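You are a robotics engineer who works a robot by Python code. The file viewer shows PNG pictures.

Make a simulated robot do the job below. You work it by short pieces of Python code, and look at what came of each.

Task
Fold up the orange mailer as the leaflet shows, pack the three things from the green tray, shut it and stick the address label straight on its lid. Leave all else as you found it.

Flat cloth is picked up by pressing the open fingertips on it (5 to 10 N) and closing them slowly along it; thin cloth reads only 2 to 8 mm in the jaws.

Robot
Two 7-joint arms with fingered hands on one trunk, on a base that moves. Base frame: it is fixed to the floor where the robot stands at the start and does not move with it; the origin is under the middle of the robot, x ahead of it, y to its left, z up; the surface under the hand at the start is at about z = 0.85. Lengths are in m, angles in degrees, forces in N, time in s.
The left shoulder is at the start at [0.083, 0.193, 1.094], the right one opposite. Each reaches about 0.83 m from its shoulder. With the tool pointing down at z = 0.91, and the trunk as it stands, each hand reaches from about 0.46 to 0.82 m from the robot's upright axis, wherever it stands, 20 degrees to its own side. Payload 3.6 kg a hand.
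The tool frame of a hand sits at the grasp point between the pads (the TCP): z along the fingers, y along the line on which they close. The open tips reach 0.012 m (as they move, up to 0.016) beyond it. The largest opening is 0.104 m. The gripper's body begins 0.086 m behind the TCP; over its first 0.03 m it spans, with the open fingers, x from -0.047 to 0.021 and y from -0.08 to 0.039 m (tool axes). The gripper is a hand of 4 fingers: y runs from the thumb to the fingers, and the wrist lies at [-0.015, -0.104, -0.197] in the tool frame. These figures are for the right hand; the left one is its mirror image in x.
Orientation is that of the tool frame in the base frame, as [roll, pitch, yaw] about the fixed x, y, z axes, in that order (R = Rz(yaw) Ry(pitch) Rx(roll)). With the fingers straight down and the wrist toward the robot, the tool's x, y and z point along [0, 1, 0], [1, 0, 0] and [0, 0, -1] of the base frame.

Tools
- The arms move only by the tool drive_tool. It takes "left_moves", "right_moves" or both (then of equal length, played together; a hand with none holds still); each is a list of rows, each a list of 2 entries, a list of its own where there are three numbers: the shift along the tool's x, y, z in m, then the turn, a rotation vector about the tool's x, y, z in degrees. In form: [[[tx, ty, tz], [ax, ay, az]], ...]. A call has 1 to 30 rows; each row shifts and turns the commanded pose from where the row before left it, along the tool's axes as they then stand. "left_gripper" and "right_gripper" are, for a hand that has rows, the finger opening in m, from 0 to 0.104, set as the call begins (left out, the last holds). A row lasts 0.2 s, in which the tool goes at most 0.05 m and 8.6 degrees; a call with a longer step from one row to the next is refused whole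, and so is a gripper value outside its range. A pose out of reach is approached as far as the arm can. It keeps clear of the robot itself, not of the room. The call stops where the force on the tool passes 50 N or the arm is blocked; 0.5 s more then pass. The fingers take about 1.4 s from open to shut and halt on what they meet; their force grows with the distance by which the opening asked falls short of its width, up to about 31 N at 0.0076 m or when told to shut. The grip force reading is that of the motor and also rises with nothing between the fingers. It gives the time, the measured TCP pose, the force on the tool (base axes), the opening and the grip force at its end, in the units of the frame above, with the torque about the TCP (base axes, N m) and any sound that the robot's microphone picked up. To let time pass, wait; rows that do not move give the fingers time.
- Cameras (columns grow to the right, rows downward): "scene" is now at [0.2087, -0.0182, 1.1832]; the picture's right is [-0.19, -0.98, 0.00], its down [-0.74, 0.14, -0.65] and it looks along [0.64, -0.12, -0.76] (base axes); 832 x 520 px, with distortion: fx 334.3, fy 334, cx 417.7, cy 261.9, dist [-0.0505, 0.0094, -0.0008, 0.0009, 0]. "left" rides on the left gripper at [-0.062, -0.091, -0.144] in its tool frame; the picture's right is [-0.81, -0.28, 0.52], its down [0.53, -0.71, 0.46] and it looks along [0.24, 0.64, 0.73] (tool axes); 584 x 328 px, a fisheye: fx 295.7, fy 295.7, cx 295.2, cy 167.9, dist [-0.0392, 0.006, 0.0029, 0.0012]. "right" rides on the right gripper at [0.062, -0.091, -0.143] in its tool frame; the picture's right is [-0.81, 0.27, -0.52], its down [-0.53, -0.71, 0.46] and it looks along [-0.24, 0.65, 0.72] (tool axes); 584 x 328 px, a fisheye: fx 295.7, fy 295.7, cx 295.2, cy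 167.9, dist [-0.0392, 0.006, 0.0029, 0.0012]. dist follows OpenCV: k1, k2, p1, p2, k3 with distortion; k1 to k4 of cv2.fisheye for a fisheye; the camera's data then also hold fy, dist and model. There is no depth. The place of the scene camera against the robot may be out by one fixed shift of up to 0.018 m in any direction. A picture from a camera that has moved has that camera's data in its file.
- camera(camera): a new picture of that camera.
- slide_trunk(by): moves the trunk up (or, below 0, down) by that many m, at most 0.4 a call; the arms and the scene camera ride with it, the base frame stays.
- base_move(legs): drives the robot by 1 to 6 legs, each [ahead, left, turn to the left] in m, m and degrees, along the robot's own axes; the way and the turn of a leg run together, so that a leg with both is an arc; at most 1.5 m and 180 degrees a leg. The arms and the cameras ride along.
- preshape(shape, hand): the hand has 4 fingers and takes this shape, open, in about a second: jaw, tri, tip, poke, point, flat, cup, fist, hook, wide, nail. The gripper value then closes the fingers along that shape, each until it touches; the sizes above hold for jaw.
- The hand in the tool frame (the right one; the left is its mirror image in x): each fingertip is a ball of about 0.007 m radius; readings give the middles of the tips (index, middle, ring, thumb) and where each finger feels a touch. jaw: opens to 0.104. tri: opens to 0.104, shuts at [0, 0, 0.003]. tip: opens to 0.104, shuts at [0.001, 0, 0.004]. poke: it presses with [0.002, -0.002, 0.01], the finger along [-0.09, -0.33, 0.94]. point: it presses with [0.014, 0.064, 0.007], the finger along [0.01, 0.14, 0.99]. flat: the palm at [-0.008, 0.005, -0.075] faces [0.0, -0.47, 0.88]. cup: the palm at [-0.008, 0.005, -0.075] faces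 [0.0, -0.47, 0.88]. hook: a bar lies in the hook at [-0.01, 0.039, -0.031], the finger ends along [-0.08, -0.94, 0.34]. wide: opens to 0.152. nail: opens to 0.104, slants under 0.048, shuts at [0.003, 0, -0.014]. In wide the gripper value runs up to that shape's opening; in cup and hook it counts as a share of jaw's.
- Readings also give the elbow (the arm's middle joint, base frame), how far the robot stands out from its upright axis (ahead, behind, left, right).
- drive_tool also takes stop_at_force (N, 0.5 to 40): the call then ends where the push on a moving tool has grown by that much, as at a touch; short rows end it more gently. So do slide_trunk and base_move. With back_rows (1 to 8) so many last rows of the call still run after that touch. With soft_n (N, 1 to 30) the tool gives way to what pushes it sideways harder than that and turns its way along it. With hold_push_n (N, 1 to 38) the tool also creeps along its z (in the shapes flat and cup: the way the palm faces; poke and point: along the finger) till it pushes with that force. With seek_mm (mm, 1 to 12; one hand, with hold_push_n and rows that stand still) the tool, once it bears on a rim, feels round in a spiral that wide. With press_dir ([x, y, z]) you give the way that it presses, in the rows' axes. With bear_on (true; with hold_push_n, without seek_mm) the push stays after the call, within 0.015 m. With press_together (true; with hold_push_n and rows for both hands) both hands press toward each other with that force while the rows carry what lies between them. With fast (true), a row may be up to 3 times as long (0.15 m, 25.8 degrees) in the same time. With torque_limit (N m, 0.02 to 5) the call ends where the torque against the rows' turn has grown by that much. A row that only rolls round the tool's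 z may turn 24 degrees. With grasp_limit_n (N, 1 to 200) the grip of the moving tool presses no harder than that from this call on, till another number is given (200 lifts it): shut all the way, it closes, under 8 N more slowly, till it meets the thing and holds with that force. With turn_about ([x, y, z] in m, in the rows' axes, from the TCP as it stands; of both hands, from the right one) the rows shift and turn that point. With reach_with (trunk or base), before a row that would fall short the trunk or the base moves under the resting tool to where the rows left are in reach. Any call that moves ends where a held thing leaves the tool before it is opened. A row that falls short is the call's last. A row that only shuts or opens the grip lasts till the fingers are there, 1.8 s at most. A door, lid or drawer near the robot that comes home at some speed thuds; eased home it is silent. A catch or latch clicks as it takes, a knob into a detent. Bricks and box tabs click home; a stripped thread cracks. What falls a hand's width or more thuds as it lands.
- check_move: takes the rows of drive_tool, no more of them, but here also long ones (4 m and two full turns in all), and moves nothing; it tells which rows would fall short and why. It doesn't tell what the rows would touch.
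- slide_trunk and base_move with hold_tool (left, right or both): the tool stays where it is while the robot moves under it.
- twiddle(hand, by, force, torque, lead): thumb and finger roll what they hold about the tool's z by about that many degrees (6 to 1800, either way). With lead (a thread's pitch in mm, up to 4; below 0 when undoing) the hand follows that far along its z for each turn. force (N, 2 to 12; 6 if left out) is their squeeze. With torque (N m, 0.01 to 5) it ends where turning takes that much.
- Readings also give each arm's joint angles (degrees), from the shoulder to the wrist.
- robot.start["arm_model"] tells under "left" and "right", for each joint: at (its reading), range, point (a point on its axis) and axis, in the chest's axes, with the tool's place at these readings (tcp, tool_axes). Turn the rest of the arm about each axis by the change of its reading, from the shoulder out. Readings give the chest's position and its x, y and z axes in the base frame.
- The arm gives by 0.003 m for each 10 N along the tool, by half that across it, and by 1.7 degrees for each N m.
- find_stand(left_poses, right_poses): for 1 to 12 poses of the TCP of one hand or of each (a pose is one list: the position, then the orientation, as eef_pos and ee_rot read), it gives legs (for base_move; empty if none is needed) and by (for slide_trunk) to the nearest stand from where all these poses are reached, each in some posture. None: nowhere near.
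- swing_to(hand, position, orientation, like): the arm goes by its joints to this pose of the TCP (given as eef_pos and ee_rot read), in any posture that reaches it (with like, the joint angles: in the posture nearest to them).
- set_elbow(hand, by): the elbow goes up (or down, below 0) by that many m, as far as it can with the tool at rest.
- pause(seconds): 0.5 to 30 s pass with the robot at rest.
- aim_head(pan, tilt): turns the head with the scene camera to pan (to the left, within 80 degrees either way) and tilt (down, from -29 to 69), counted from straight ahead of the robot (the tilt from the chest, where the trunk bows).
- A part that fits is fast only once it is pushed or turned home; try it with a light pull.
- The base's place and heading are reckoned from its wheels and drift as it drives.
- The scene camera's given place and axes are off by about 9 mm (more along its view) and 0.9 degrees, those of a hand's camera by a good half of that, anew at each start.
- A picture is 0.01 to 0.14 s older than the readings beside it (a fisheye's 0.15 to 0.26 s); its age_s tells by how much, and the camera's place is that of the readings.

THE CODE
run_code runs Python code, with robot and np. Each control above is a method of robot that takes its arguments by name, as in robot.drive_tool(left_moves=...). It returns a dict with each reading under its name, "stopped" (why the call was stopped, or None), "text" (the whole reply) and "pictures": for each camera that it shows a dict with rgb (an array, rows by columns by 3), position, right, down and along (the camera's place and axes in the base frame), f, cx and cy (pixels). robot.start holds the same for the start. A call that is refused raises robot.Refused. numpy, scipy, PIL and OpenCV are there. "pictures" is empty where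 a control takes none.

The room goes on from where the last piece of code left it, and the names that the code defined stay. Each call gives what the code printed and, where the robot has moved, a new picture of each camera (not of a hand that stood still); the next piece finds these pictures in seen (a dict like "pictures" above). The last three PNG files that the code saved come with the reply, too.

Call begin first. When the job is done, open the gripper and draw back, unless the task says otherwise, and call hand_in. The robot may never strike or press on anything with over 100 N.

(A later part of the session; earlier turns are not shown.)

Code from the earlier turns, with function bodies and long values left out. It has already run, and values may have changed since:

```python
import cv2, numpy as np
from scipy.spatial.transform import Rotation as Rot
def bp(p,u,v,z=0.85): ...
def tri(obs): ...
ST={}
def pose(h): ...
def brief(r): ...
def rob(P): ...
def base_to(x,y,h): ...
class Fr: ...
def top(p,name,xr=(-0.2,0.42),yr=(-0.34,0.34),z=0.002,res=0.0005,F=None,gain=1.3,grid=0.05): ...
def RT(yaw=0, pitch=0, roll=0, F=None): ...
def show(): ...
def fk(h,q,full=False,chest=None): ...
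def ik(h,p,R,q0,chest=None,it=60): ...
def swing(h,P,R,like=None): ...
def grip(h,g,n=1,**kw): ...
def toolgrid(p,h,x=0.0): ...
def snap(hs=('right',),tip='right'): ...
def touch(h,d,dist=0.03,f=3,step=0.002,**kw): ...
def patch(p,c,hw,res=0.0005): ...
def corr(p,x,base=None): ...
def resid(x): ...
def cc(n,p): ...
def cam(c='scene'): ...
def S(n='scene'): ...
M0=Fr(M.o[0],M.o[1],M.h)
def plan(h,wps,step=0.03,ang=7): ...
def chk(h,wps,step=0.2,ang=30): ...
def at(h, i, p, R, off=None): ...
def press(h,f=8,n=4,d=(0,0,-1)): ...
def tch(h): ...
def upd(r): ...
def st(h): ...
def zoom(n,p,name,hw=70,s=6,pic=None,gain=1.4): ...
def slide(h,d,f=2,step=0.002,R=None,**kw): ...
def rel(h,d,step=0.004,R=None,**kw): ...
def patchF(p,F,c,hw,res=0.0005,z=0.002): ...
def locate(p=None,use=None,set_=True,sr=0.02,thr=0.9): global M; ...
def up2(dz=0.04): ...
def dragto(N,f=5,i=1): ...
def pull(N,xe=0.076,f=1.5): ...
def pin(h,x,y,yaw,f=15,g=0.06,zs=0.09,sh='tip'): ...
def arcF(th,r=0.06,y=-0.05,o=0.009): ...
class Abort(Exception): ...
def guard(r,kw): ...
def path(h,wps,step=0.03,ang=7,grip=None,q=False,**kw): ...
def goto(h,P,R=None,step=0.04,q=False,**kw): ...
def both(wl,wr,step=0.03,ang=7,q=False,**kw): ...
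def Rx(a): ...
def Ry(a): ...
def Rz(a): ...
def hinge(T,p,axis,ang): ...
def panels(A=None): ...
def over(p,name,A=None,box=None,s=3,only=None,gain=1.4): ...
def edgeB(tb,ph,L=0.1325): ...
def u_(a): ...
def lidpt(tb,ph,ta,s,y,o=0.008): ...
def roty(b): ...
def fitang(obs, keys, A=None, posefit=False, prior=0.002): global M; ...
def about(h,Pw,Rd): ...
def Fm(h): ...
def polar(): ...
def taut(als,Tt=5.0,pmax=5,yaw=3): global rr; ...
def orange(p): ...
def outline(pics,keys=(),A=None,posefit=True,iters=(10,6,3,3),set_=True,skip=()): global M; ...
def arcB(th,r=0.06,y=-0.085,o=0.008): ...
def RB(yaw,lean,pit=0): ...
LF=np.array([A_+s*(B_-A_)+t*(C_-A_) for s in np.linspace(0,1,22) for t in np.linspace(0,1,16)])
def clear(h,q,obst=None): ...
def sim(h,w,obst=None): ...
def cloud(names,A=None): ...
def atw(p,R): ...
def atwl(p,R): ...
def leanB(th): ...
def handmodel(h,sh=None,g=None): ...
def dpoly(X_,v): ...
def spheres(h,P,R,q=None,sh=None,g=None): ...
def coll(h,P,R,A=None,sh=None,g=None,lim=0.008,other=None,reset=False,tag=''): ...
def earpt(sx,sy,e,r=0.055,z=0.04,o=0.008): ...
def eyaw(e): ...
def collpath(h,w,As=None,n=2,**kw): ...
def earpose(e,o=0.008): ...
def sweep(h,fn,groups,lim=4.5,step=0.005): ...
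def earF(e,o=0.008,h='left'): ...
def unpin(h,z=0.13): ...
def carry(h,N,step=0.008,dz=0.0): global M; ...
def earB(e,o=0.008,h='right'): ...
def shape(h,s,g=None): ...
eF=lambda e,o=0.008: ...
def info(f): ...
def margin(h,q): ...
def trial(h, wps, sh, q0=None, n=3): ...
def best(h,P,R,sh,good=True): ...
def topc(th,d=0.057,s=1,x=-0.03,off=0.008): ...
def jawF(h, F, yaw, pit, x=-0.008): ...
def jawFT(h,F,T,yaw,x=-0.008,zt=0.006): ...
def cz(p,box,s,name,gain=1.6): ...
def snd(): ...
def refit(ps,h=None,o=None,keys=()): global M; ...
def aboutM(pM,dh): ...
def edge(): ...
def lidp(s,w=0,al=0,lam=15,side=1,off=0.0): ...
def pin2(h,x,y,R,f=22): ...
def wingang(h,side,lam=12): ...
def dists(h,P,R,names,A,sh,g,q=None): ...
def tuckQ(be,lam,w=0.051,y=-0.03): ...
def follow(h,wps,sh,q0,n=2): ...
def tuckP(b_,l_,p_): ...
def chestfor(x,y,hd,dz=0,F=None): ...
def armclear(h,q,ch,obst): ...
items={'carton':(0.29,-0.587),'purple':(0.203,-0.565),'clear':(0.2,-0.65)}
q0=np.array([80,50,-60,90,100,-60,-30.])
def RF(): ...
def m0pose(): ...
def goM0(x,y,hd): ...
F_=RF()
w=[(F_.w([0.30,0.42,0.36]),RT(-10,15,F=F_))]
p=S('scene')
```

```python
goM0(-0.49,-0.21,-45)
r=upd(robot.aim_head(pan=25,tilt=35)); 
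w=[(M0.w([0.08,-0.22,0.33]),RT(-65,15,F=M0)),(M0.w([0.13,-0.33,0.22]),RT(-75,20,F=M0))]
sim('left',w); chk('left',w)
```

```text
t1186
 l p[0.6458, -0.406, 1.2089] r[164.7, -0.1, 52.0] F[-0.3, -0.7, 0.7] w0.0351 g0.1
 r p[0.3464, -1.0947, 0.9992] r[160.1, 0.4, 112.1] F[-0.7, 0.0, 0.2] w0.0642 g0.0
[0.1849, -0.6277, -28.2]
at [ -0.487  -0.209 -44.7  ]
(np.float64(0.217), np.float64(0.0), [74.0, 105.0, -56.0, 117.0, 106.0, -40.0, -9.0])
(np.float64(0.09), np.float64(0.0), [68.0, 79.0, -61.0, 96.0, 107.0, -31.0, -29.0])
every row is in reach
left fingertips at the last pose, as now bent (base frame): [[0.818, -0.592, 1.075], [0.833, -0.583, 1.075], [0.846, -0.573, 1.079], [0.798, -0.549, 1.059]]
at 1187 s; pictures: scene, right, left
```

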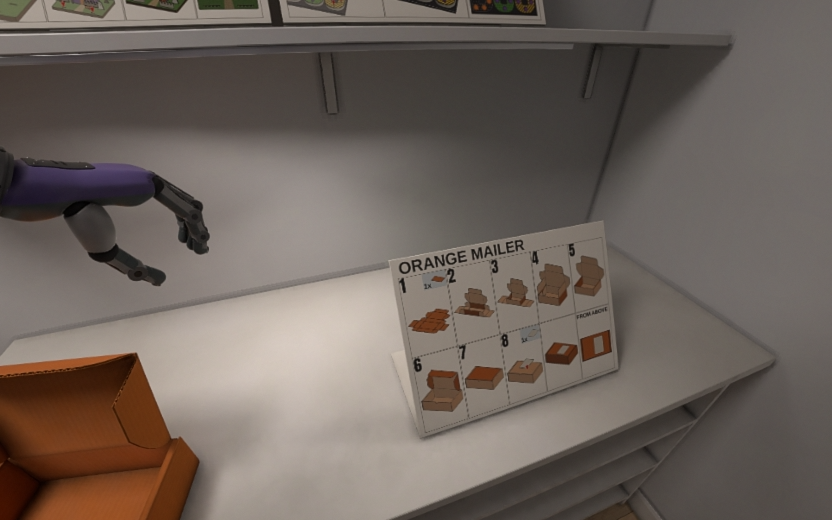

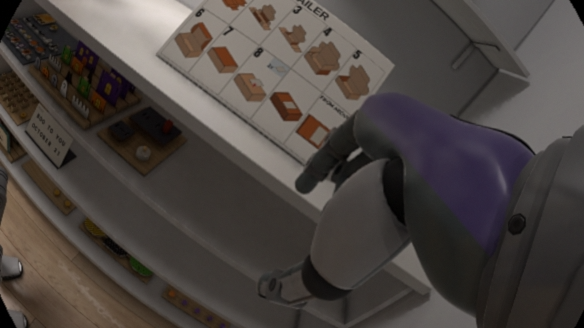

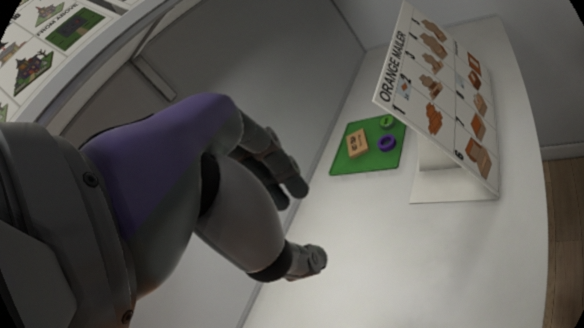

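```python
ps1=S('scene'); pl1=S('left')
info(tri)
print('leaf TL',tri([(ps1,389,260),(pl1,373,100)]))
print('leaf BL',tri([(ps1,421,437),(pl1,500,196)]), M0.l(bp(ps1,421,437,0.85)))
print('leaf TR',tri([(ps1,603,221),(p,341,20)]))
print('base back',M0.l(bp(pl1,410,203,0.85)),M0.l(bp(ps1,391,354,0.85)))
print('shelf right end',tri([(ps1,731,44),(S('right'),528,76)]))
path('left',w,step=0.025)
```

```text
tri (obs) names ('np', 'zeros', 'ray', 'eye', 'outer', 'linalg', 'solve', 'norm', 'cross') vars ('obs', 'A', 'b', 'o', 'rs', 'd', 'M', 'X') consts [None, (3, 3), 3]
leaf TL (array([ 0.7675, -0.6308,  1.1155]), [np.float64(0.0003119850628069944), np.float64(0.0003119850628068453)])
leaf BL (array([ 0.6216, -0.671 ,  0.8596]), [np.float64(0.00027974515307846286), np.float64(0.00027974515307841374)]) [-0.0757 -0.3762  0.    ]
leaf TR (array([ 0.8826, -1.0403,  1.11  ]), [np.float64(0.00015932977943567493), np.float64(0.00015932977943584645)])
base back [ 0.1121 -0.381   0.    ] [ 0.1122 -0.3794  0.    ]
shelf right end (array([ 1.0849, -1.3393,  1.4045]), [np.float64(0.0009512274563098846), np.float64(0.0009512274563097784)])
at 1190 s; pictures: scene, left
```

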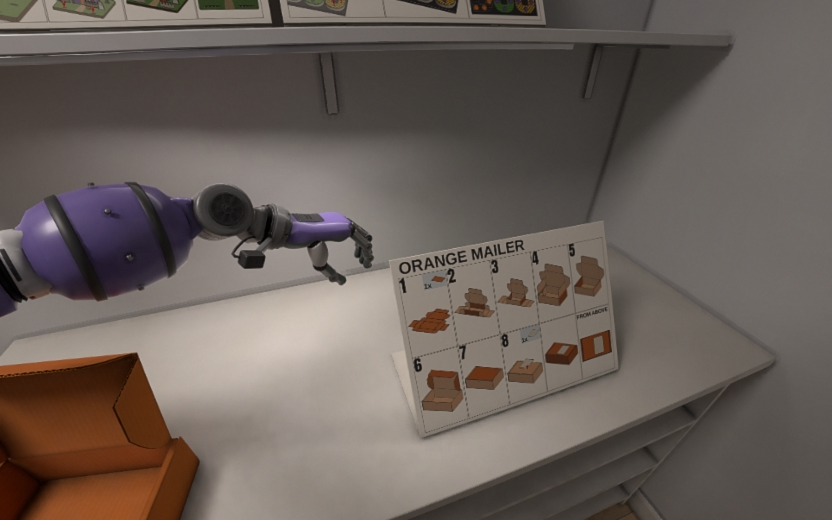

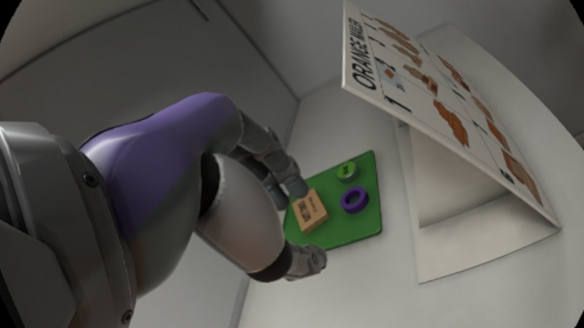

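```python
pl2=S('left')
TLc=np.array([0.7675,-0.6308,1.1155]); TRc=np.array([0.8826,-1.0403,1.1135]); BLc=np.array([0.6216,-0.671,0.855])
print([np.round(M0.l(x),3) for x in (TLc,TRc,BLc,np.array([1.0849,-1.3393,1.4045]))])
print('TL again',M0.l(tri([(ps1,389,260),(pl1,373,100),(pl2,343,88)])[0]))
print('brace foot back-left',M0.l(bp(pl2,419,227,0.853)),'brace top',M0.l(tri([(pl1,419,133),(pl2,409,127)])[0]))
def leafcloud(TLc,TRc,BLc):
    d=TRc-TLc; out=[]
    for a in np.linspace(0,1,22):
        for b in np.linspace(0,1,16): out.append(BLc+(TLc-BLc)*b+d*a)
    return np.array(out)
LF0=LF; LF=leafcloud(TLc,TRc,BLc)
cz(pl2,(280,140,400,260),8,'a.png',1.5)
w=[(M0.w([0.17,-0.40,0.13]),RT(-68,15,F=M0))]
sim('left',w); chk('left',w)
```

```text
[array([ 0.071, -0.378,  0.265]), array([ 0.065, -0.803,  0.263]), array([-0.08 , -0.375,  0.005]), array([ 0.174, -1.147,  0.555])]
TL again [ 0.0732 -0.3786  0.2633]
brace foot back-left [ 0.1023 -0.4608  0.003 ] brace top [ 0.044  -0.401   0.1843]
(np.float64(0.033), np.float64(0.0), [70.0, 59.0, -66.0, 76.0, 89.0, -30.0, -17.0])
every row is in reach
left fingertips at the last pose, as now bent (base frame): [[0.881, -0.65, 0.982], [0.894, -0.64, 0.982], [0.907, -0.628, 0.986], [0.855, -0.608, 0.97]]
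at 1190 s; pictures: scene, a.png
```

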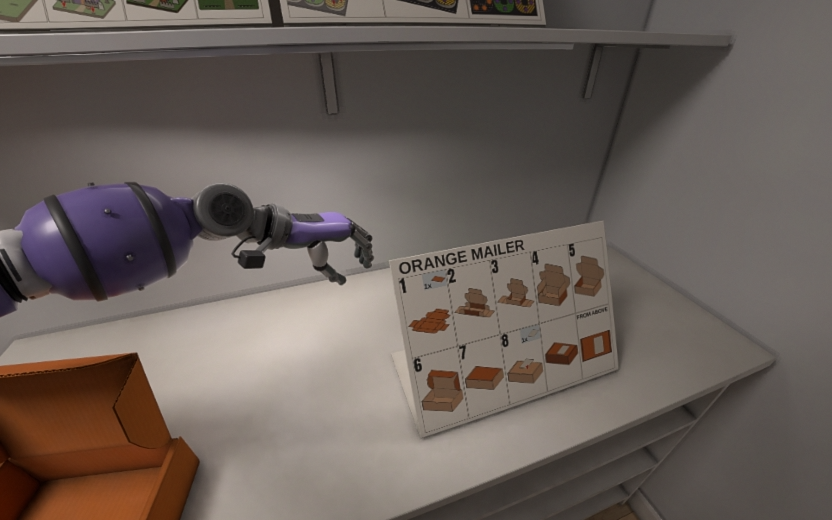

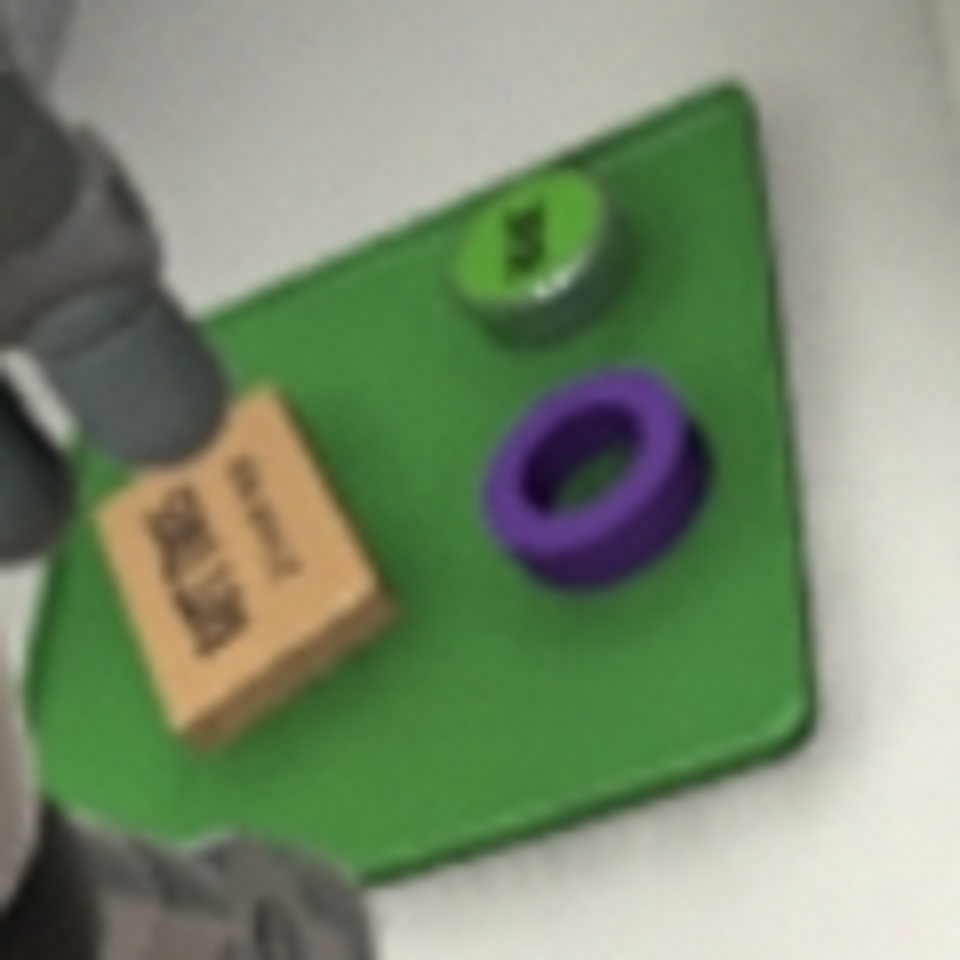

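```python
w=[(M0.w([0.2,-0.37,0.15]),RT(-62,12,F=M0))]
sim('left',w); path('left',w,step=0.02)
pl3=cam('left')
w=[(M0.w([0.22,-0.40,0.09]),RT(-55,8,F=M0))]
sim('left',w); chk('left',w)
cz(pl3,(250,100,450,300),5,'a.png',1.5)
```

```text
(np.float64(0.051), np.float64(0.0), [73.0, 61.0, -66.0, 74.0, 86.0, -35.0, -11.0])
(np.float64(0.036), np.float64(0.0), [75.0, 48.0, -71.0, 57.0, 80.0, -33.0, -5.0])
every row is in reach
left fingertips at the last pose, as now bent (base frame): [[0.933, -0.629, 0.938], [0.944, -0.616, 0.938], [0.954, -0.602, 0.942], [0.898, -0.594, 0.932]]
at 1191 s; pictures: scene, left, a.png
```

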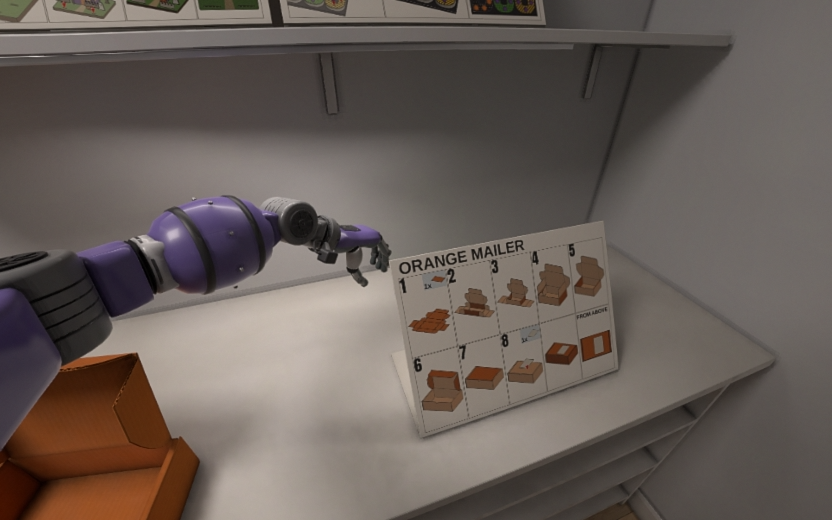

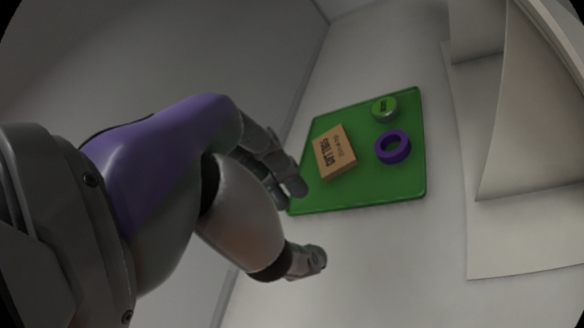

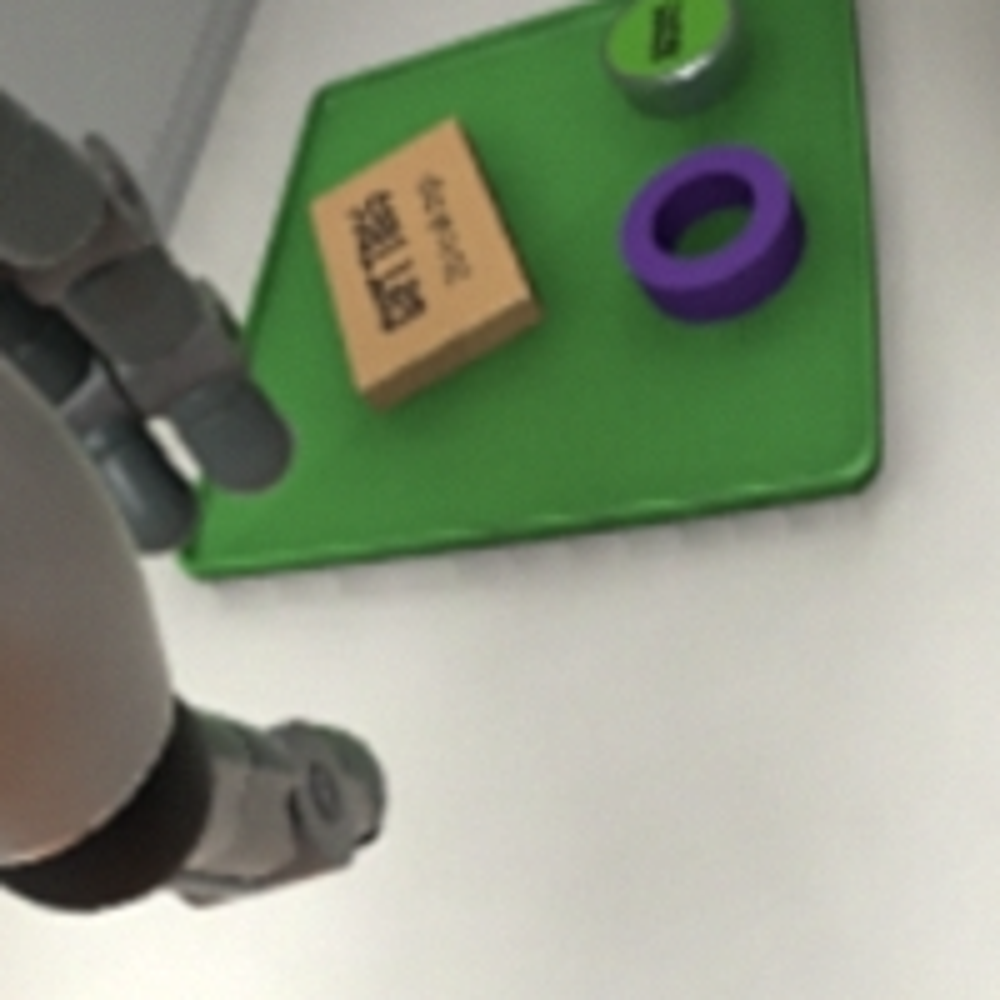

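```python
def c5(u,v): return (250+u/5-0.5,100+v/5-0.5)
def c8(u,v): return (280+u/8-0.5,140+v/8-0.5)
for n,a,b in [('carton NW',(312,207),(98,517)),('carton NE',(455,120),(272,388)),('carton SE',(530,293),(378,582)),('carton SW',(365,393),(180,733)),('carton SE low',(542,322),(397,612)),('tin text',(665,30),(526,240))]:
    X_,e=tri([(pl3,*c5(*a)),(pl2,*c8(*b))]); print(n,np.round(M0.l(X_),4),np.round(e,4))
top(pl3,'a.png',xr=(0.15,0.42),yr=(-0.72,-0.44),z=0.022,res=0.0003,F=M0,grid=0.02)
top(pl3,'b.png',xr=(0.15,0.42),yr=(-0.72,-0.44),z=0.004,res=0.0003,F=M0,grid=0.02)
top(pl2,'c.png',xr=(0.15,0.42),yr=(-0.72,-0.44),z=0.022,res=0.0003,F=M0,grid=0.02)
```

```text
carton NW [ 0.3453 -0.6136  0.0079] [0. 0.]
carton NE [ 0.2981 -0.6422  0.0028] [0.0003 0.0003]
carton SE [ 0.2494 -0.5421  0.0191] [0.0001 0.0001]
carton SW [ 0.3016 -0.5238  0.0139] [0.0007 0.0007]
carton SE low [ 0.2438 -0.5305  0.0198] [0.0001 0.0001]
tin text [ 0.2143 -0.6345  0.019 ] [0.0004 0.0004]
at 1191 s; pictures: a.png, b.png, c.png
```

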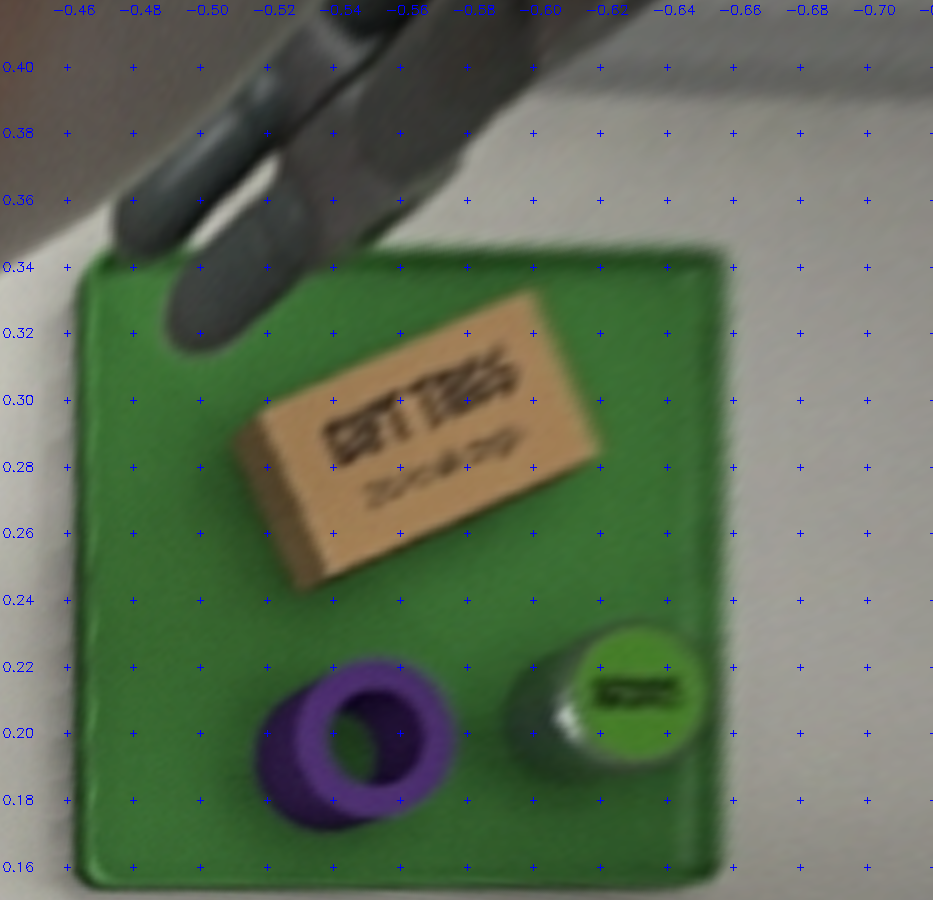

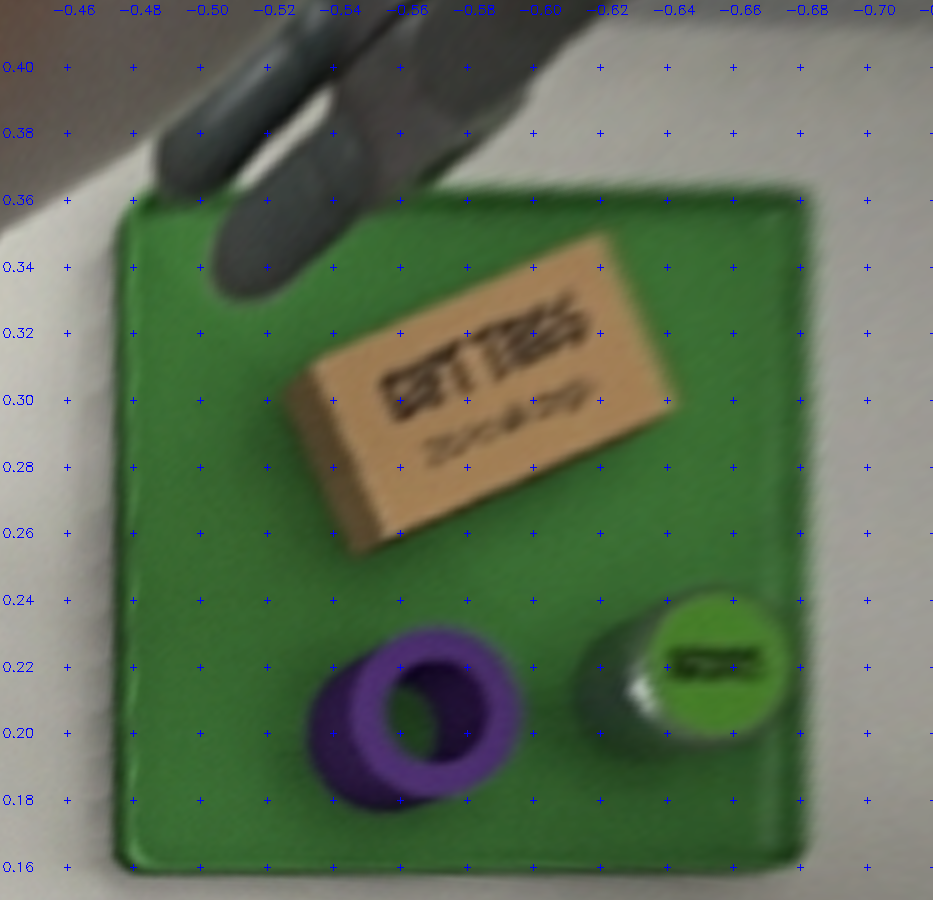

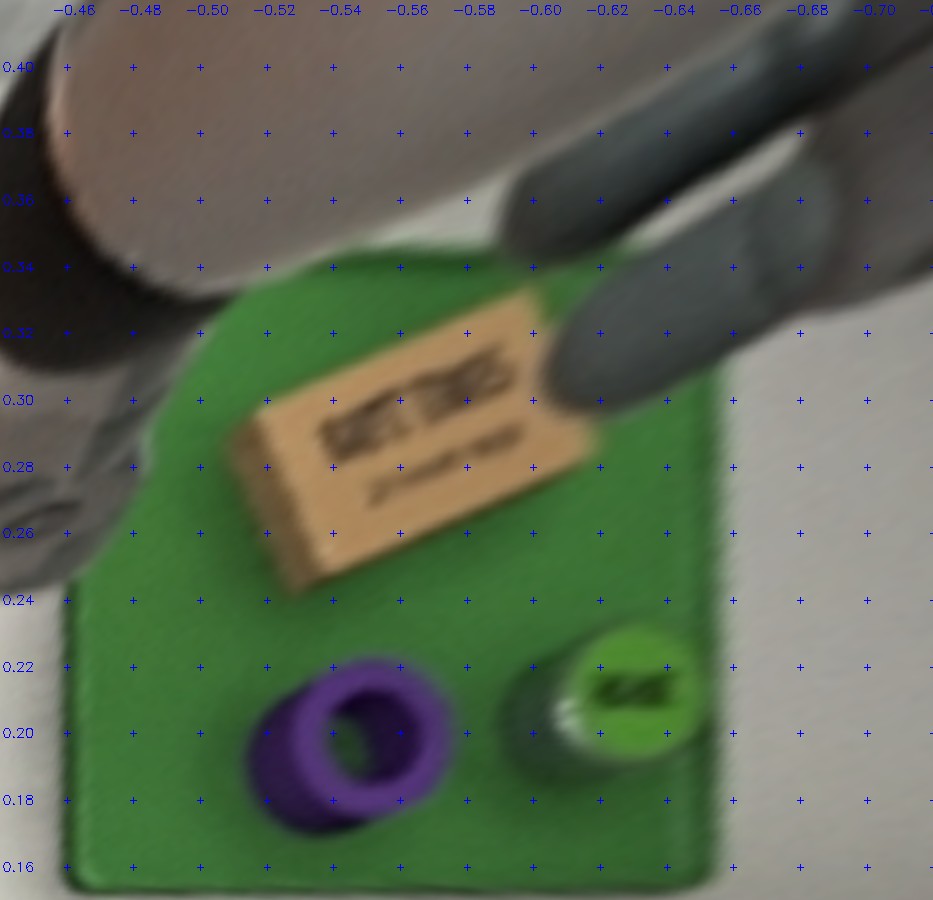

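```python
path('left',[(M0.w([0.15,-0.28,0.16]),RT(-65,12,F=M0))],step=0.03)
r=upd(robot.slide_trunk(by=-0.16,hold_tool='left')); brief(r)
print(ST['chest position'],np.round(rob(np.array(ST['chest position'])),3),ST['chest axes'],ST['stands out']); show()
IT={'ring':((0.2005,-0.556,0.015),(-70,-85,-100)),'tin':((0.214,-0.634,0.016),(-70,-85,-100)),'carton':((0.294,-0.581,0.014),(-66.5,))}
q0=np.array(ST['left_joint angles'])
for x,y,hd in [(-0.44,-0.25,-45),(-0.44,-0.32,-45),(-0.44,-0.25,-60),(-0.44,-0.32,-60),(-0.44,-0.39,-60),(-0.44,-0.3,-75),(-0.44,-0.38,-75)]:
    ch=chestfor(x,y,hd,0); s=f'{x} {y} {hd}: '
    for n,(c_,yaws) in IT.items():
        s+=' | '+n
        for yaw in yaws:
            q,e=ik('left',M0.w(c_),RT(yaw,0,F=M0),q0,ch,150)
            c,el=armclear('left',q,ch,LF)
            s+=f' {c:.3f}/{margin("left",q)[0]:.0f}' if e<0.002 else f' X{e:.2f}'
    print(s,np.round(M0.l(el),2))
```

```text
t1196
 l p[0.8151, -0.5116, 1.0112] r[167.6, 0.0, 41.7] F[-0.4, 0.1, 0.4] w0.0351 g0.2
 r p[0.3476, -1.0949, 0.84] r[160.1, 0.4, 112.1] F[0.1, 0.3, 0.3] w0.0642 g0.0
[0.2397, -0.6579, 1.1271] [ 0.062 -0.001  1.127] [[0.7497, -0.4029, -0.525], [0.4734, 0.8808, 0.0], [0.4625, -0.2486, 0.8511]] [0.559, 0.274, 0.573, 0.568]
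left jaw M [ 0.2678 -0.332   0.1612] z [ 0.13 -0.17 -0.98] y [ 0.58 -0.78  0.21] q [88.0, 94.3, -46.6, 107.2, 101.1, -49.6, -7.8] elb [-0.02 -0.02  0.28]
right tip M [-0.2499 -0.8713 -0.01  ] z [ 0.33  0.09 -0.94] y [0.9  0.28 0.34] q [37.5, 112.2, -53.7, 118.0, 23.0, 30.9, 43.5] elb [-0.57 -0.85  0.36]
-0.44 -0.25 -45:  | ring 0.014/51 0.022/49 0.024/43 | tin -0.021/46 -0.027/32 X0.02 | carton -0.020/16 [ 0.03 -0.32  0.23]
-0.44 -0.32 -45:  | ring 0.013/52 0.023/50 0.028/43 | tin -0.006/51 -0.001/48 -0.008/42 | carton 0.017/48 [ 0.05 -0.29  0.19]
-0.44 -0.25 -60:  | ring 0.016/57 0.029/56 0.034/49 | tin 0.000/53 0.005/51 0.002/44 | carton 0.026/50 [ 0.07 -0.27  0.19]
-0.44 -0.32 -60:  | ring 0.006/48 0.018/56 0.026/54 | tin 0.000/57 0.008/54 0.014/47 | carton 0.027/58 [ 0.07 -0.26  0.2 ]
-0.44 -0.39 -60:  | ring -0.013/43 -0.003/50 0.009/44 | tin -0.015/53 -0.005/60 0.006/51 | carton 0.012/64 [ 0.06 -0.27  0.23]
-0.44 -0.3 -75:  | ring -0.013/40 -0.001/43 0.010/34 | tin -0.019/56 -0.009/58 0.002/48 | carton 0.010/56 [ 0.07 -0.27  0.27]
-0.44 -0.38 -75:  | ring -0.032/30 -0.020/33 -0.009/26 | tin -0.034/41 -0.025/41 -0.020/33 | carton -0.008/40 [ 0.06 -0.3   0.3 ]
at 1196 s; pictures: scene, right, left
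```

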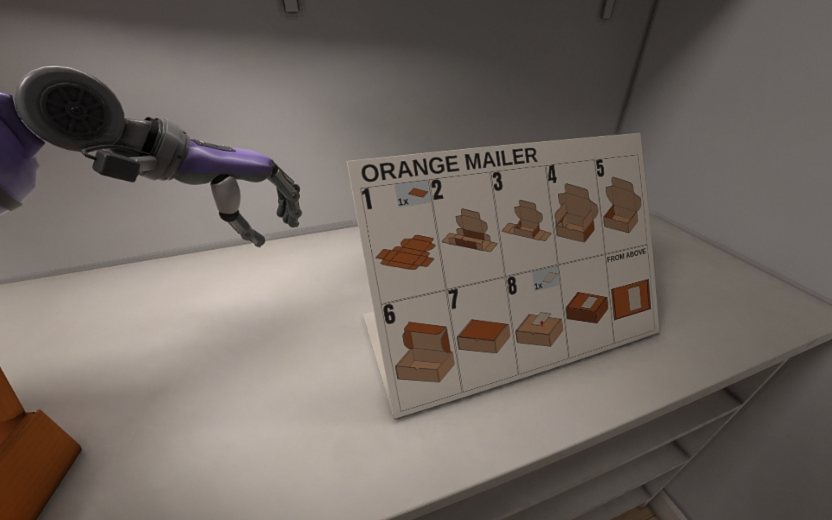

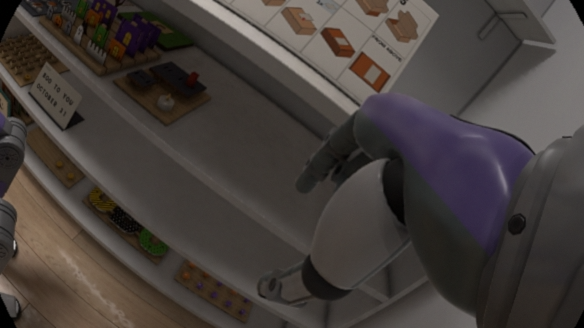

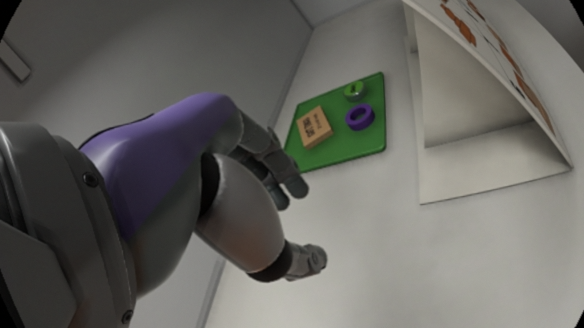

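```python
def swivels(h,P,R,ch,q0):
    q,e=ik(h,P,R,q0,ch,150)
    if e>0.002: return []
    out=[q]
    for sg in (1,-1):
        qq=q.copy()
        for k in range(7):
            qq=qq.copy(); qq[2]+=sg*10; qq[0]-=sg*5
            qq,e=ik(h,P,R,qq,ch,60)
            if e>0.002 or margin(h,qq)[0]<8: break
            out.append(qq)
    return out
def RM0(yaw,lean=0,pit=0):
    return Rot.from_rotvec(M0.v([0,1,0])*np.radians(lean))*RT(yaw,pit,F=M0)
print(M0.R.inv().apply(RM0(-90,12).apply([0,0,-1])))
for stand in [(-0.44,-0.28,-57),(-0.43,-0.33,-55)]:
  ch=chestfor(*stand,0)
  for n,yaw,lean,pit in [('ring',-85,0,0),('ring',-85,12,5),('tin',-85,0,0),('tin',-85,12,5),('tin',-100,12,5),('carton',-66.5,0,0)]:
    o=[]
    for q in swivels('left',M0.w(IT[n][0]),RM0(yaw,lean,pit),ch,q0):
        c,el=armclear('left',q,ch,LF); o.append((round(float(M0.l(el)[2]),2),round(float(c),3)))
    print(stand,n,yaw,lean,pit,sorted(set(o)))
```

```text
[0.2079 0.     0.9781]
(-0.44, -0.28, -57) ring -85 0 0 [(0.12, 0.027), (0.13, 0.028), (0.14, 0.029), (0.15, 0.029), (0.16, 0.029), (0.17, 0.029), (0.19, 0.028), (0.2, 0.027), (0.21, 0.026), (0.22, 0.025), (0.23, 0.023), (0.24, 0.021), (0.25, 0.019), (0.26, 0.018), (0.27, 0.016)]
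(-0.44, -0.28, -57) ring -85 12 5 [(0.13, 0.048), (0.13, 0.049), (0.14, 0.049), (0.15, 0.049), (0.16, 0.049), (0.17, 0.049), (0.19, 0.048), (0.2, 0.047), (0.21, 0.046), (0.22, 0.045), (0.23, 0.042), (0.23, 0.043), (0.24, 0.04), (0.25, 0.038), (0.26, 0.037)]
(-0.44, -0.28, -57) tin -85 0 0 [(0.12, 0.004), (0.13, 0.007), (0.14, 0.009), (0.14, 0.01), (0.15, 0.009), (0.16, 0.009), (0.17, 0.008), (0.18, 0.007), (0.19, 0.006), (0.2, 0.004), (0.22, 0.001), (0.23, -0.001), (0.24, -0.004), (0.25, -0.007), (0.26, -0.01)]
(-0.44, -0.28, -57) tin -85 12 5 [(0.14, -0.001), (0.15, 0.004), (0.15, 0.01), (0.16, 0.015), (0.16, 0.017), (0.17, 0.018), (0.18, 0.018), (0.19, 0.018), (0.19, 0.019), (0.2, 0.017), (0.21, 0.015), (0.22, 0.013), (0.23, 0.011), (0.24, 0.006), (0.24, 0.009)]
(-0.44, -0.28, -57) tin -100 12 5 [(0.19, -0.038), (0.19, -0.036), (0.19, -0.033), (0.19, -0.031), (0.2, -0.028), (0.2, -0.026), (0.2, -0.025), (0.2, -0.024), (0.21, -0.023), (0.21, -0.022), (0.22, -0.022), (0.22, -0.021), (0.23, -0.023)]
(-0.44, -0.28, -57) carton -66.5 0 0 [(0.14, 0.022), (0.14, 0.025), (0.15, 0.026), (0.16, 0.027), (0.17, 0.027), (0.18, 0.028), (0.19, 0.027), (0.2, 0.026), (0.21, 0.025), (0.22, 0.023), (0.23, 0.021), (0.24, 0.019), (0.25, 0.017), (0.26, 0.015)]
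(-0.43, -0.33, -55) ring -85 0 0 [(0.13, 0.029), (0.14, 0.03), (0.15, 0.029), (0.16, 0.029), (0.18, 0.029), (0.19, 0.027), (0.2, 0.026), (0.21, 0.025), (0.22, 0.024), (0.23, 0.022), (0.24, 0.021), (0.25, 0.018), (0.25, 0.019), (0.26, 0.017), (0.27, 0.015)]
(-0.43, -0.33, -55) ring -85 12 5 [(0.13, 0.05), (0.14, 0.05), (0.16, 0.05), (0.17, 0.05), (0.18, 0.049), (0.19, 0.048), (0.2, 0.047), (0.21, 0.046), (0.22, 0.044), (0.23, 0.043), (0.24, 0.04), (0.24, 0.041), (0.25, 0.039), (0.26, 0.037), (0.27, 0.036)]
(-0.43, -0.33, -55) tin -85 0 0 [(0.11, 0.008), (0.12, 0.012), (0.13, 0.018), (0.14, 0.019), (0.15, 0.018), (0.16, 0.017), (0.17, 0.015), (0.18, 0.014), (0.2, 0.012), (0.21, 0.009), (0.22, 0.007), (0.23, 0.004), (0.24, 0.001), (0.25, -0.002), (0.26, -0.004)]
(-0.43, -0.33, -55) tin -85 12 5 [(0.12, 0.005), (0.13, 0.011), (0.14, 0.015), (0.14, 0.02), (0.15, 0.025), (0.16, 0.028), (0.17, 0.029), (0.18, 0.028), (0.19, 0.026), (0.2, 0.024), (0.21, 0.022), (0.22, 0.02), (0.23, 0.017), (0.24, 0.015), (0.25, 0.012)]
(-0.43, -0.33, -55) tin -100 12 5 [(0.14, -0.01), (0.15, -0.007), (0.15, -0.003), (0.16, 0.001), (0.17, 0.004), (0.17, 0.007), (0.18, 0.01), (0.19, 0.012), (0.2, 0.014), (0.2, 0.015), (0.21, 0.014), (0.22, 0.013), (0.23, 0.012), (0.24, 0.008), (0.24, 0.01)]
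(-0.43, -0.33, -55) carton -66.5 0 0 [(0.13, 0.022), (0.13, 0.027), (0.14, 0.032), (0.15, 0.036), (0.16, 0.035), (0.17, 0.035), (0.18, 0.035), (0.19, 0.033), (0.2, 0.032), (0.21, 0.031), (0.22, 0.028), (0.23, 0.026), (0.24, 0.024), (0.25, 0.022), (0.26, 0.02)]
at 1196 s; pictures: none, as the robot has not moved
```

```python
r=upd(robot.aim_head(pan=0,tilt=62)); print(ST['stopped'],ST['head pan, tilt'])
pk=cam('scene'); pkr=cam('right')
```

```text
None [0.0, 61.9]
at 1197 s; pictures: scene
```

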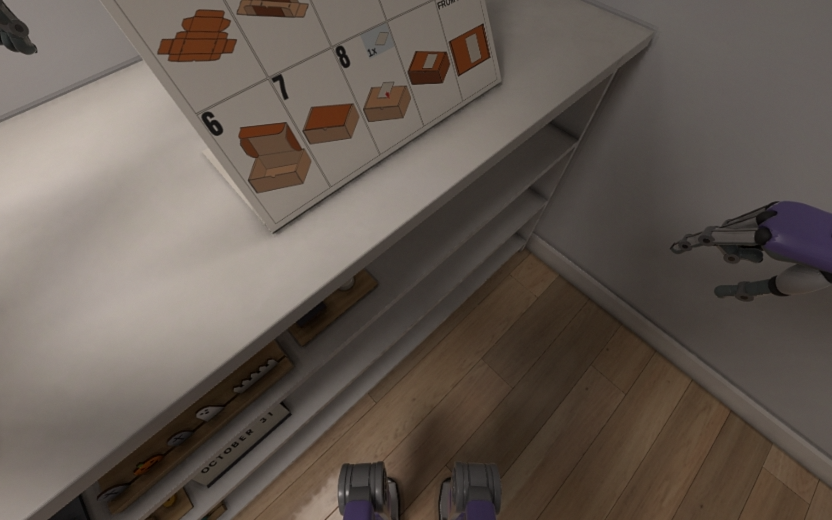

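```python
for z in (0.35,0.45): print(np.round(rob(bp(pk,340,465,z)),3),np.round(rob(bp(pk,500,465,z)),3))
print('edge',[np.round(M0.l(bp(pk,u,v,0.85)),3) for u,v in [(20,510),(300,297),(650,35)]])
k=rob(bp(pk,340,465,0.35))
for stand in [(-0.44,-0.33,-55)]:
    a=np.radians(stand[2]); print('knee x',stand[0]+k[0]*np.cos(a)-k[1]*np.sin(a))
```

```text
[0.143 0.168 0.35 ] [ 0.142 -0.176  0.35 ]
[0.149 0.148 0.45 ] [ 0.147 -0.155  0.45 ]
edge [array([-0.157, -0.066,  0.   ]), array([-0.166, -0.35 ,  0.   ]), array([-0.19 , -1.124,  0.   ])]
knee x -0.21988634891741857
at 1197 s; pictures: none, as the robot has not moved
```

```python
r=upd(robot.aim_head(pan=40,tilt=15))
def legsto(x,y,hd):
    t=M0.w([x,y,0]); d=rob(t); dh=M0.h+hd-ST['robot x, y, heading'][2]
    legs=[[float(d[0]),float(d[1]),0]]
    if abs(dh)>0.3: legs.append([0,0,float(dh)])
    return legs
r=upd(robot.base_move(legs=legsto(-0.44,-0.33,-55),hold_tool='left')); brief(r); print(m0pose(),ST['stopped'])
shape('left','tri',0.066); print(ST['left_fingertips'])
print(M0.l(np.array(ST['left_elbow'])),ST['left_joint angles'])
```

```text
t1203
 l p[0.8157, -0.5114, 1.0096] r[167.8, -0.1, 41.5] F[-0.6, -0.4, 0.0] w0.0351 g0.0
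 r p[0.3424, -1.2214, 0.8393] r[160.1, 0.4, 102.0] F[-0.2, -0.1, 0.5] w0.0642 g0.1
[ -0.441  -0.333 -54.7  ] None
[[-0.0086, 0.0402, 0.0036], [0.0092, 0.0394, 0.0038], [0.0249, -0.0076, -0.0558], [0.0004, -0.0401, 0.0039]]
[-0.1453  0.0072  0.3323] [104.7, 133.9, -74.0, 113.9, 132.0, -47.2, -41.1]
at 1207 s; pictures: scene, right, left
```

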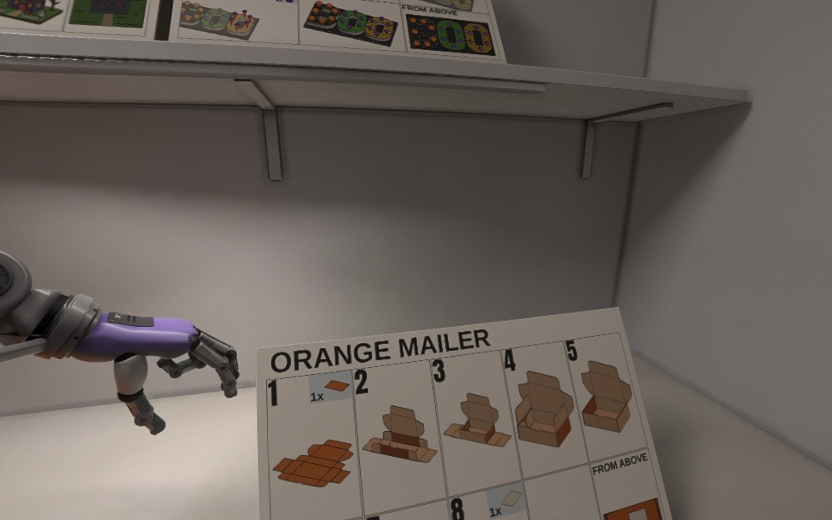

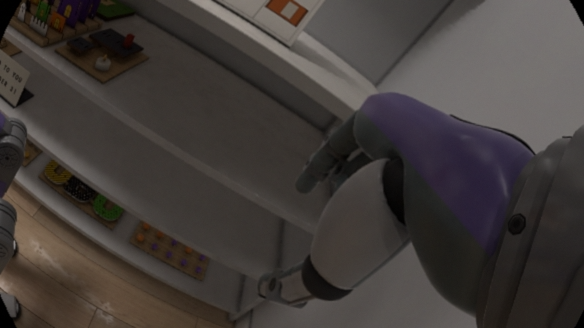

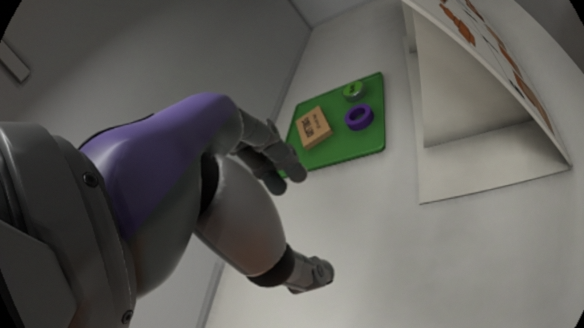

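```python
r=upd(robot.aim_head(pan=35,tilt=32))
def ac(h='left'):
    c,el=armclear(h,np.array(ST[h+'_joint angles']),None,LF); print('clear %.3f'%c,'elbow',np.round(M0.l(el),3),'tcp',np.round(M0.l(pose(h)[0]),4),'chest z',ST['chest position'][2])
w=[(M0.w([0.22,-0.36,0.10]),RM0(-75,0,5)),(M0.w([0.23,-0.43,0.07]),RM0(-82,0,0))]
sim('left',w); path('left',w,step=0.02); ac()
el=M0.l(np.array(ST['left_elbow']))[2]
r=upd(robot.set_elbow(hand='left',by=float(0.19-el))); ac()
sim('left',[(M0.w([0.21,-0.5,0.055]),RM0(-85)),(M0.w([0.2005,-0.556,0.05]),RM0(-85)),(M0.w([0.2005,-0.556,0.016]),RM0(-85))])
```

```text
(np.float64(0.089), np.float64(0.0), [95.0, 108.0, -69.0, 96.0, 124.0, -51.0, -42.0])
(np.float64(0.078), np.float64(0.0), [93.0, 93.0, -63.0, 89.0, 113.0, -58.0, -37.0])
clear 0.077 elbow [ 0.027 -0.119  0.273] tcp [ 0.2297 -0.433   0.0704] chest z 1.1272
clear 0.076 elbow [ 0.027 -0.119  0.264] tcp [ 0.2291 -0.4315  0.0704] chest z 1.1164
(np.float64(0.034), np.float64(0.0), [95.0, 84.0, -61.0, 90.0, 104.0, -59.0, -29.0])
(np.float64(0.012), np.float64(0.0), [98.0, 75.0, -61.0, 88.0, 97.0, -60.0, -22.0])
(np.float64(0.013), np.float64(0.0), [94.0, 75.0, -62.0, 87.0, 97.0, -55.0, -24.0])
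at 1212 s; pictures: scene, left
```

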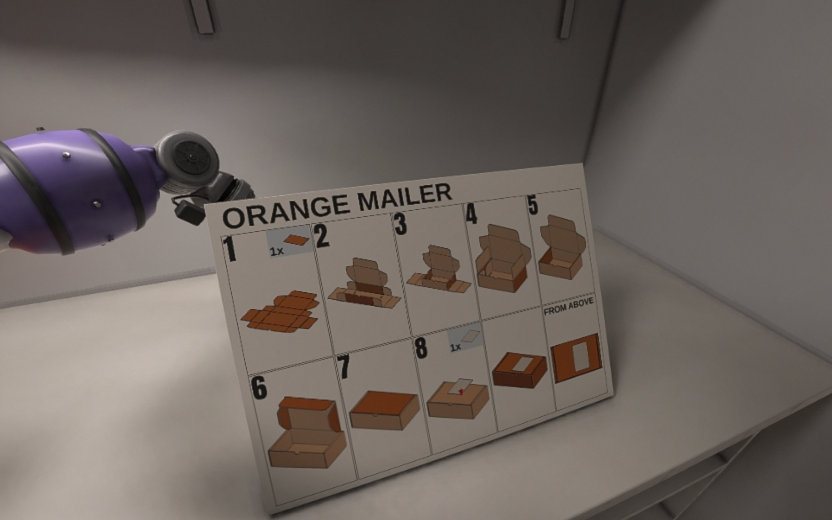

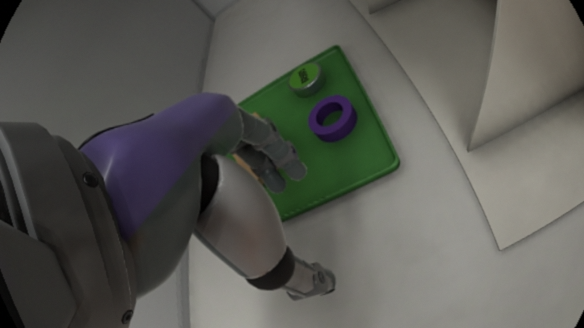

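```python
print(ST['text'][:300]); 
pl4=S('left')
top(pl4,'a.png',xr=(0.15,0.33),yr=(-0.70,-0.46),z=0.02,res=0.00025,F=M0,grid=0.02)
r=upd(robot.set_elbow(hand='left',by=-0.07)); ac(); print(ST['stopped'],ST['left_joint angles']); print([l for l in ST['text'].split('\n') if 'elbow' in l or 'trunk' in l])
```

```text
time: 1212.2
left_eef_pos: [0.9342, -0.6377, 0.9204]
left_ee_rot: [-179.9, 0.1, 24.6]
left_wrist_force: [0.1, 0.5, -0.8]
left_moment: [-0.04, 0.0, 0.0]
left_gripper_width: 0.0676
left_grip_force: 0.0
left_shape: tri
left_fingertips: [[-0.0086, 0.0402, 0.0036], [0.0089, 0.0399, 0.0039], [0.0248, -0.0
clear 0.076 elbow [ 0.027 -0.12   0.247] tcp [ 0.2281 -0.4318  0.0669] chest z 1.1052
None [118.2, 92.7, -81.8, 89.4, 110.4, -62.2, -34.9]
['left_elbow: [0.6516, -0.395, 1.0979]', 'right_elbow: [0.0304, -1.1667, 1.2124]', 'trunk travel left (down, up): [-0.326, 0.21]']
at 1214 s; pictures: scene, left, a.png
```

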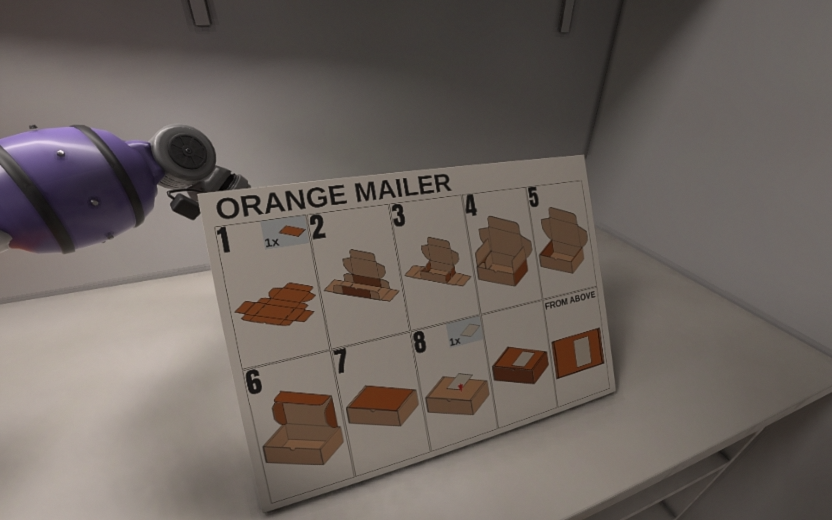

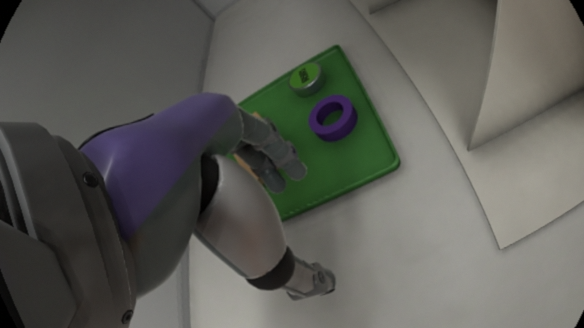

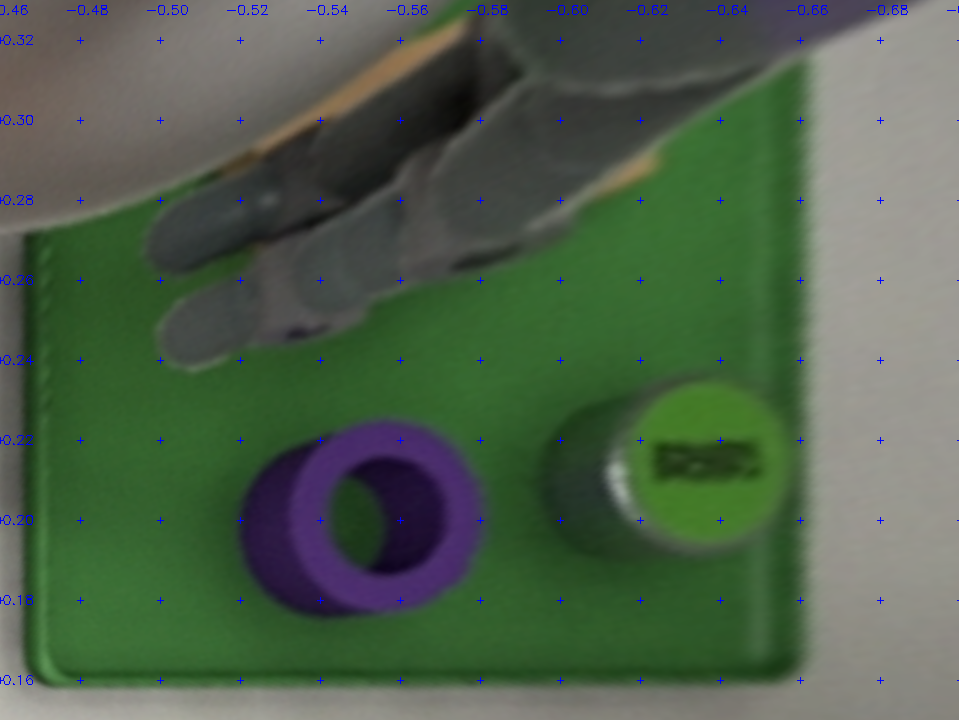

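```python
for k in range(2):
    r=upd(robot.set_elbow(hand='left',by=-0.05)); ac()
Rg=RM0(-85,10,0)
w=[(M0.w([0.215,-0.5,0.055]),Rg),(M0.w([0.2015,-0.556,0.047]),Rg)]
sim('left',w+[(M0.w([0.2015,-0.556,0.017]),Rg)])
path('left',w[:1],step=0.01); ac()
path('left',w[1:],step=0.008); ac()
```

```text
clear 0.077 elbow [ 0.027 -0.119  0.248] tcp [ 0.2294 -0.4313  0.0705] chest z 1.1057
clear 0.077 elbow [ 0.027 -0.119  0.248] tcp [ 0.2294 -0.4313  0.0705] chest z 1.1057
(np.float64(0.05), np.float64(0.0), [117.0, 80.0, -82.0, 78.0, 117.0, -66.0, -34.0])
(np.float64(0.023), np.float64(0.0), [117.0, 73.0, -83.0, 77.0, 114.0, -63.0, -29.0])
(np.float64(0.024), np.float64(0.0), [114.0, 73.0, -84.0, 77.0, 115.0, -59.0, -31.0])
clear 0.050 elbow [ 0.059 -0.183  0.245] tcp [ 0.214  -0.4994  0.0564] chest z 1.1128
clear 0.021 elbow [ 0.067 -0.22   0.244] tcp [ 0.2018 -0.5557  0.0464] chest z 1.1203
at 1220 s; pictures: scene, left
```

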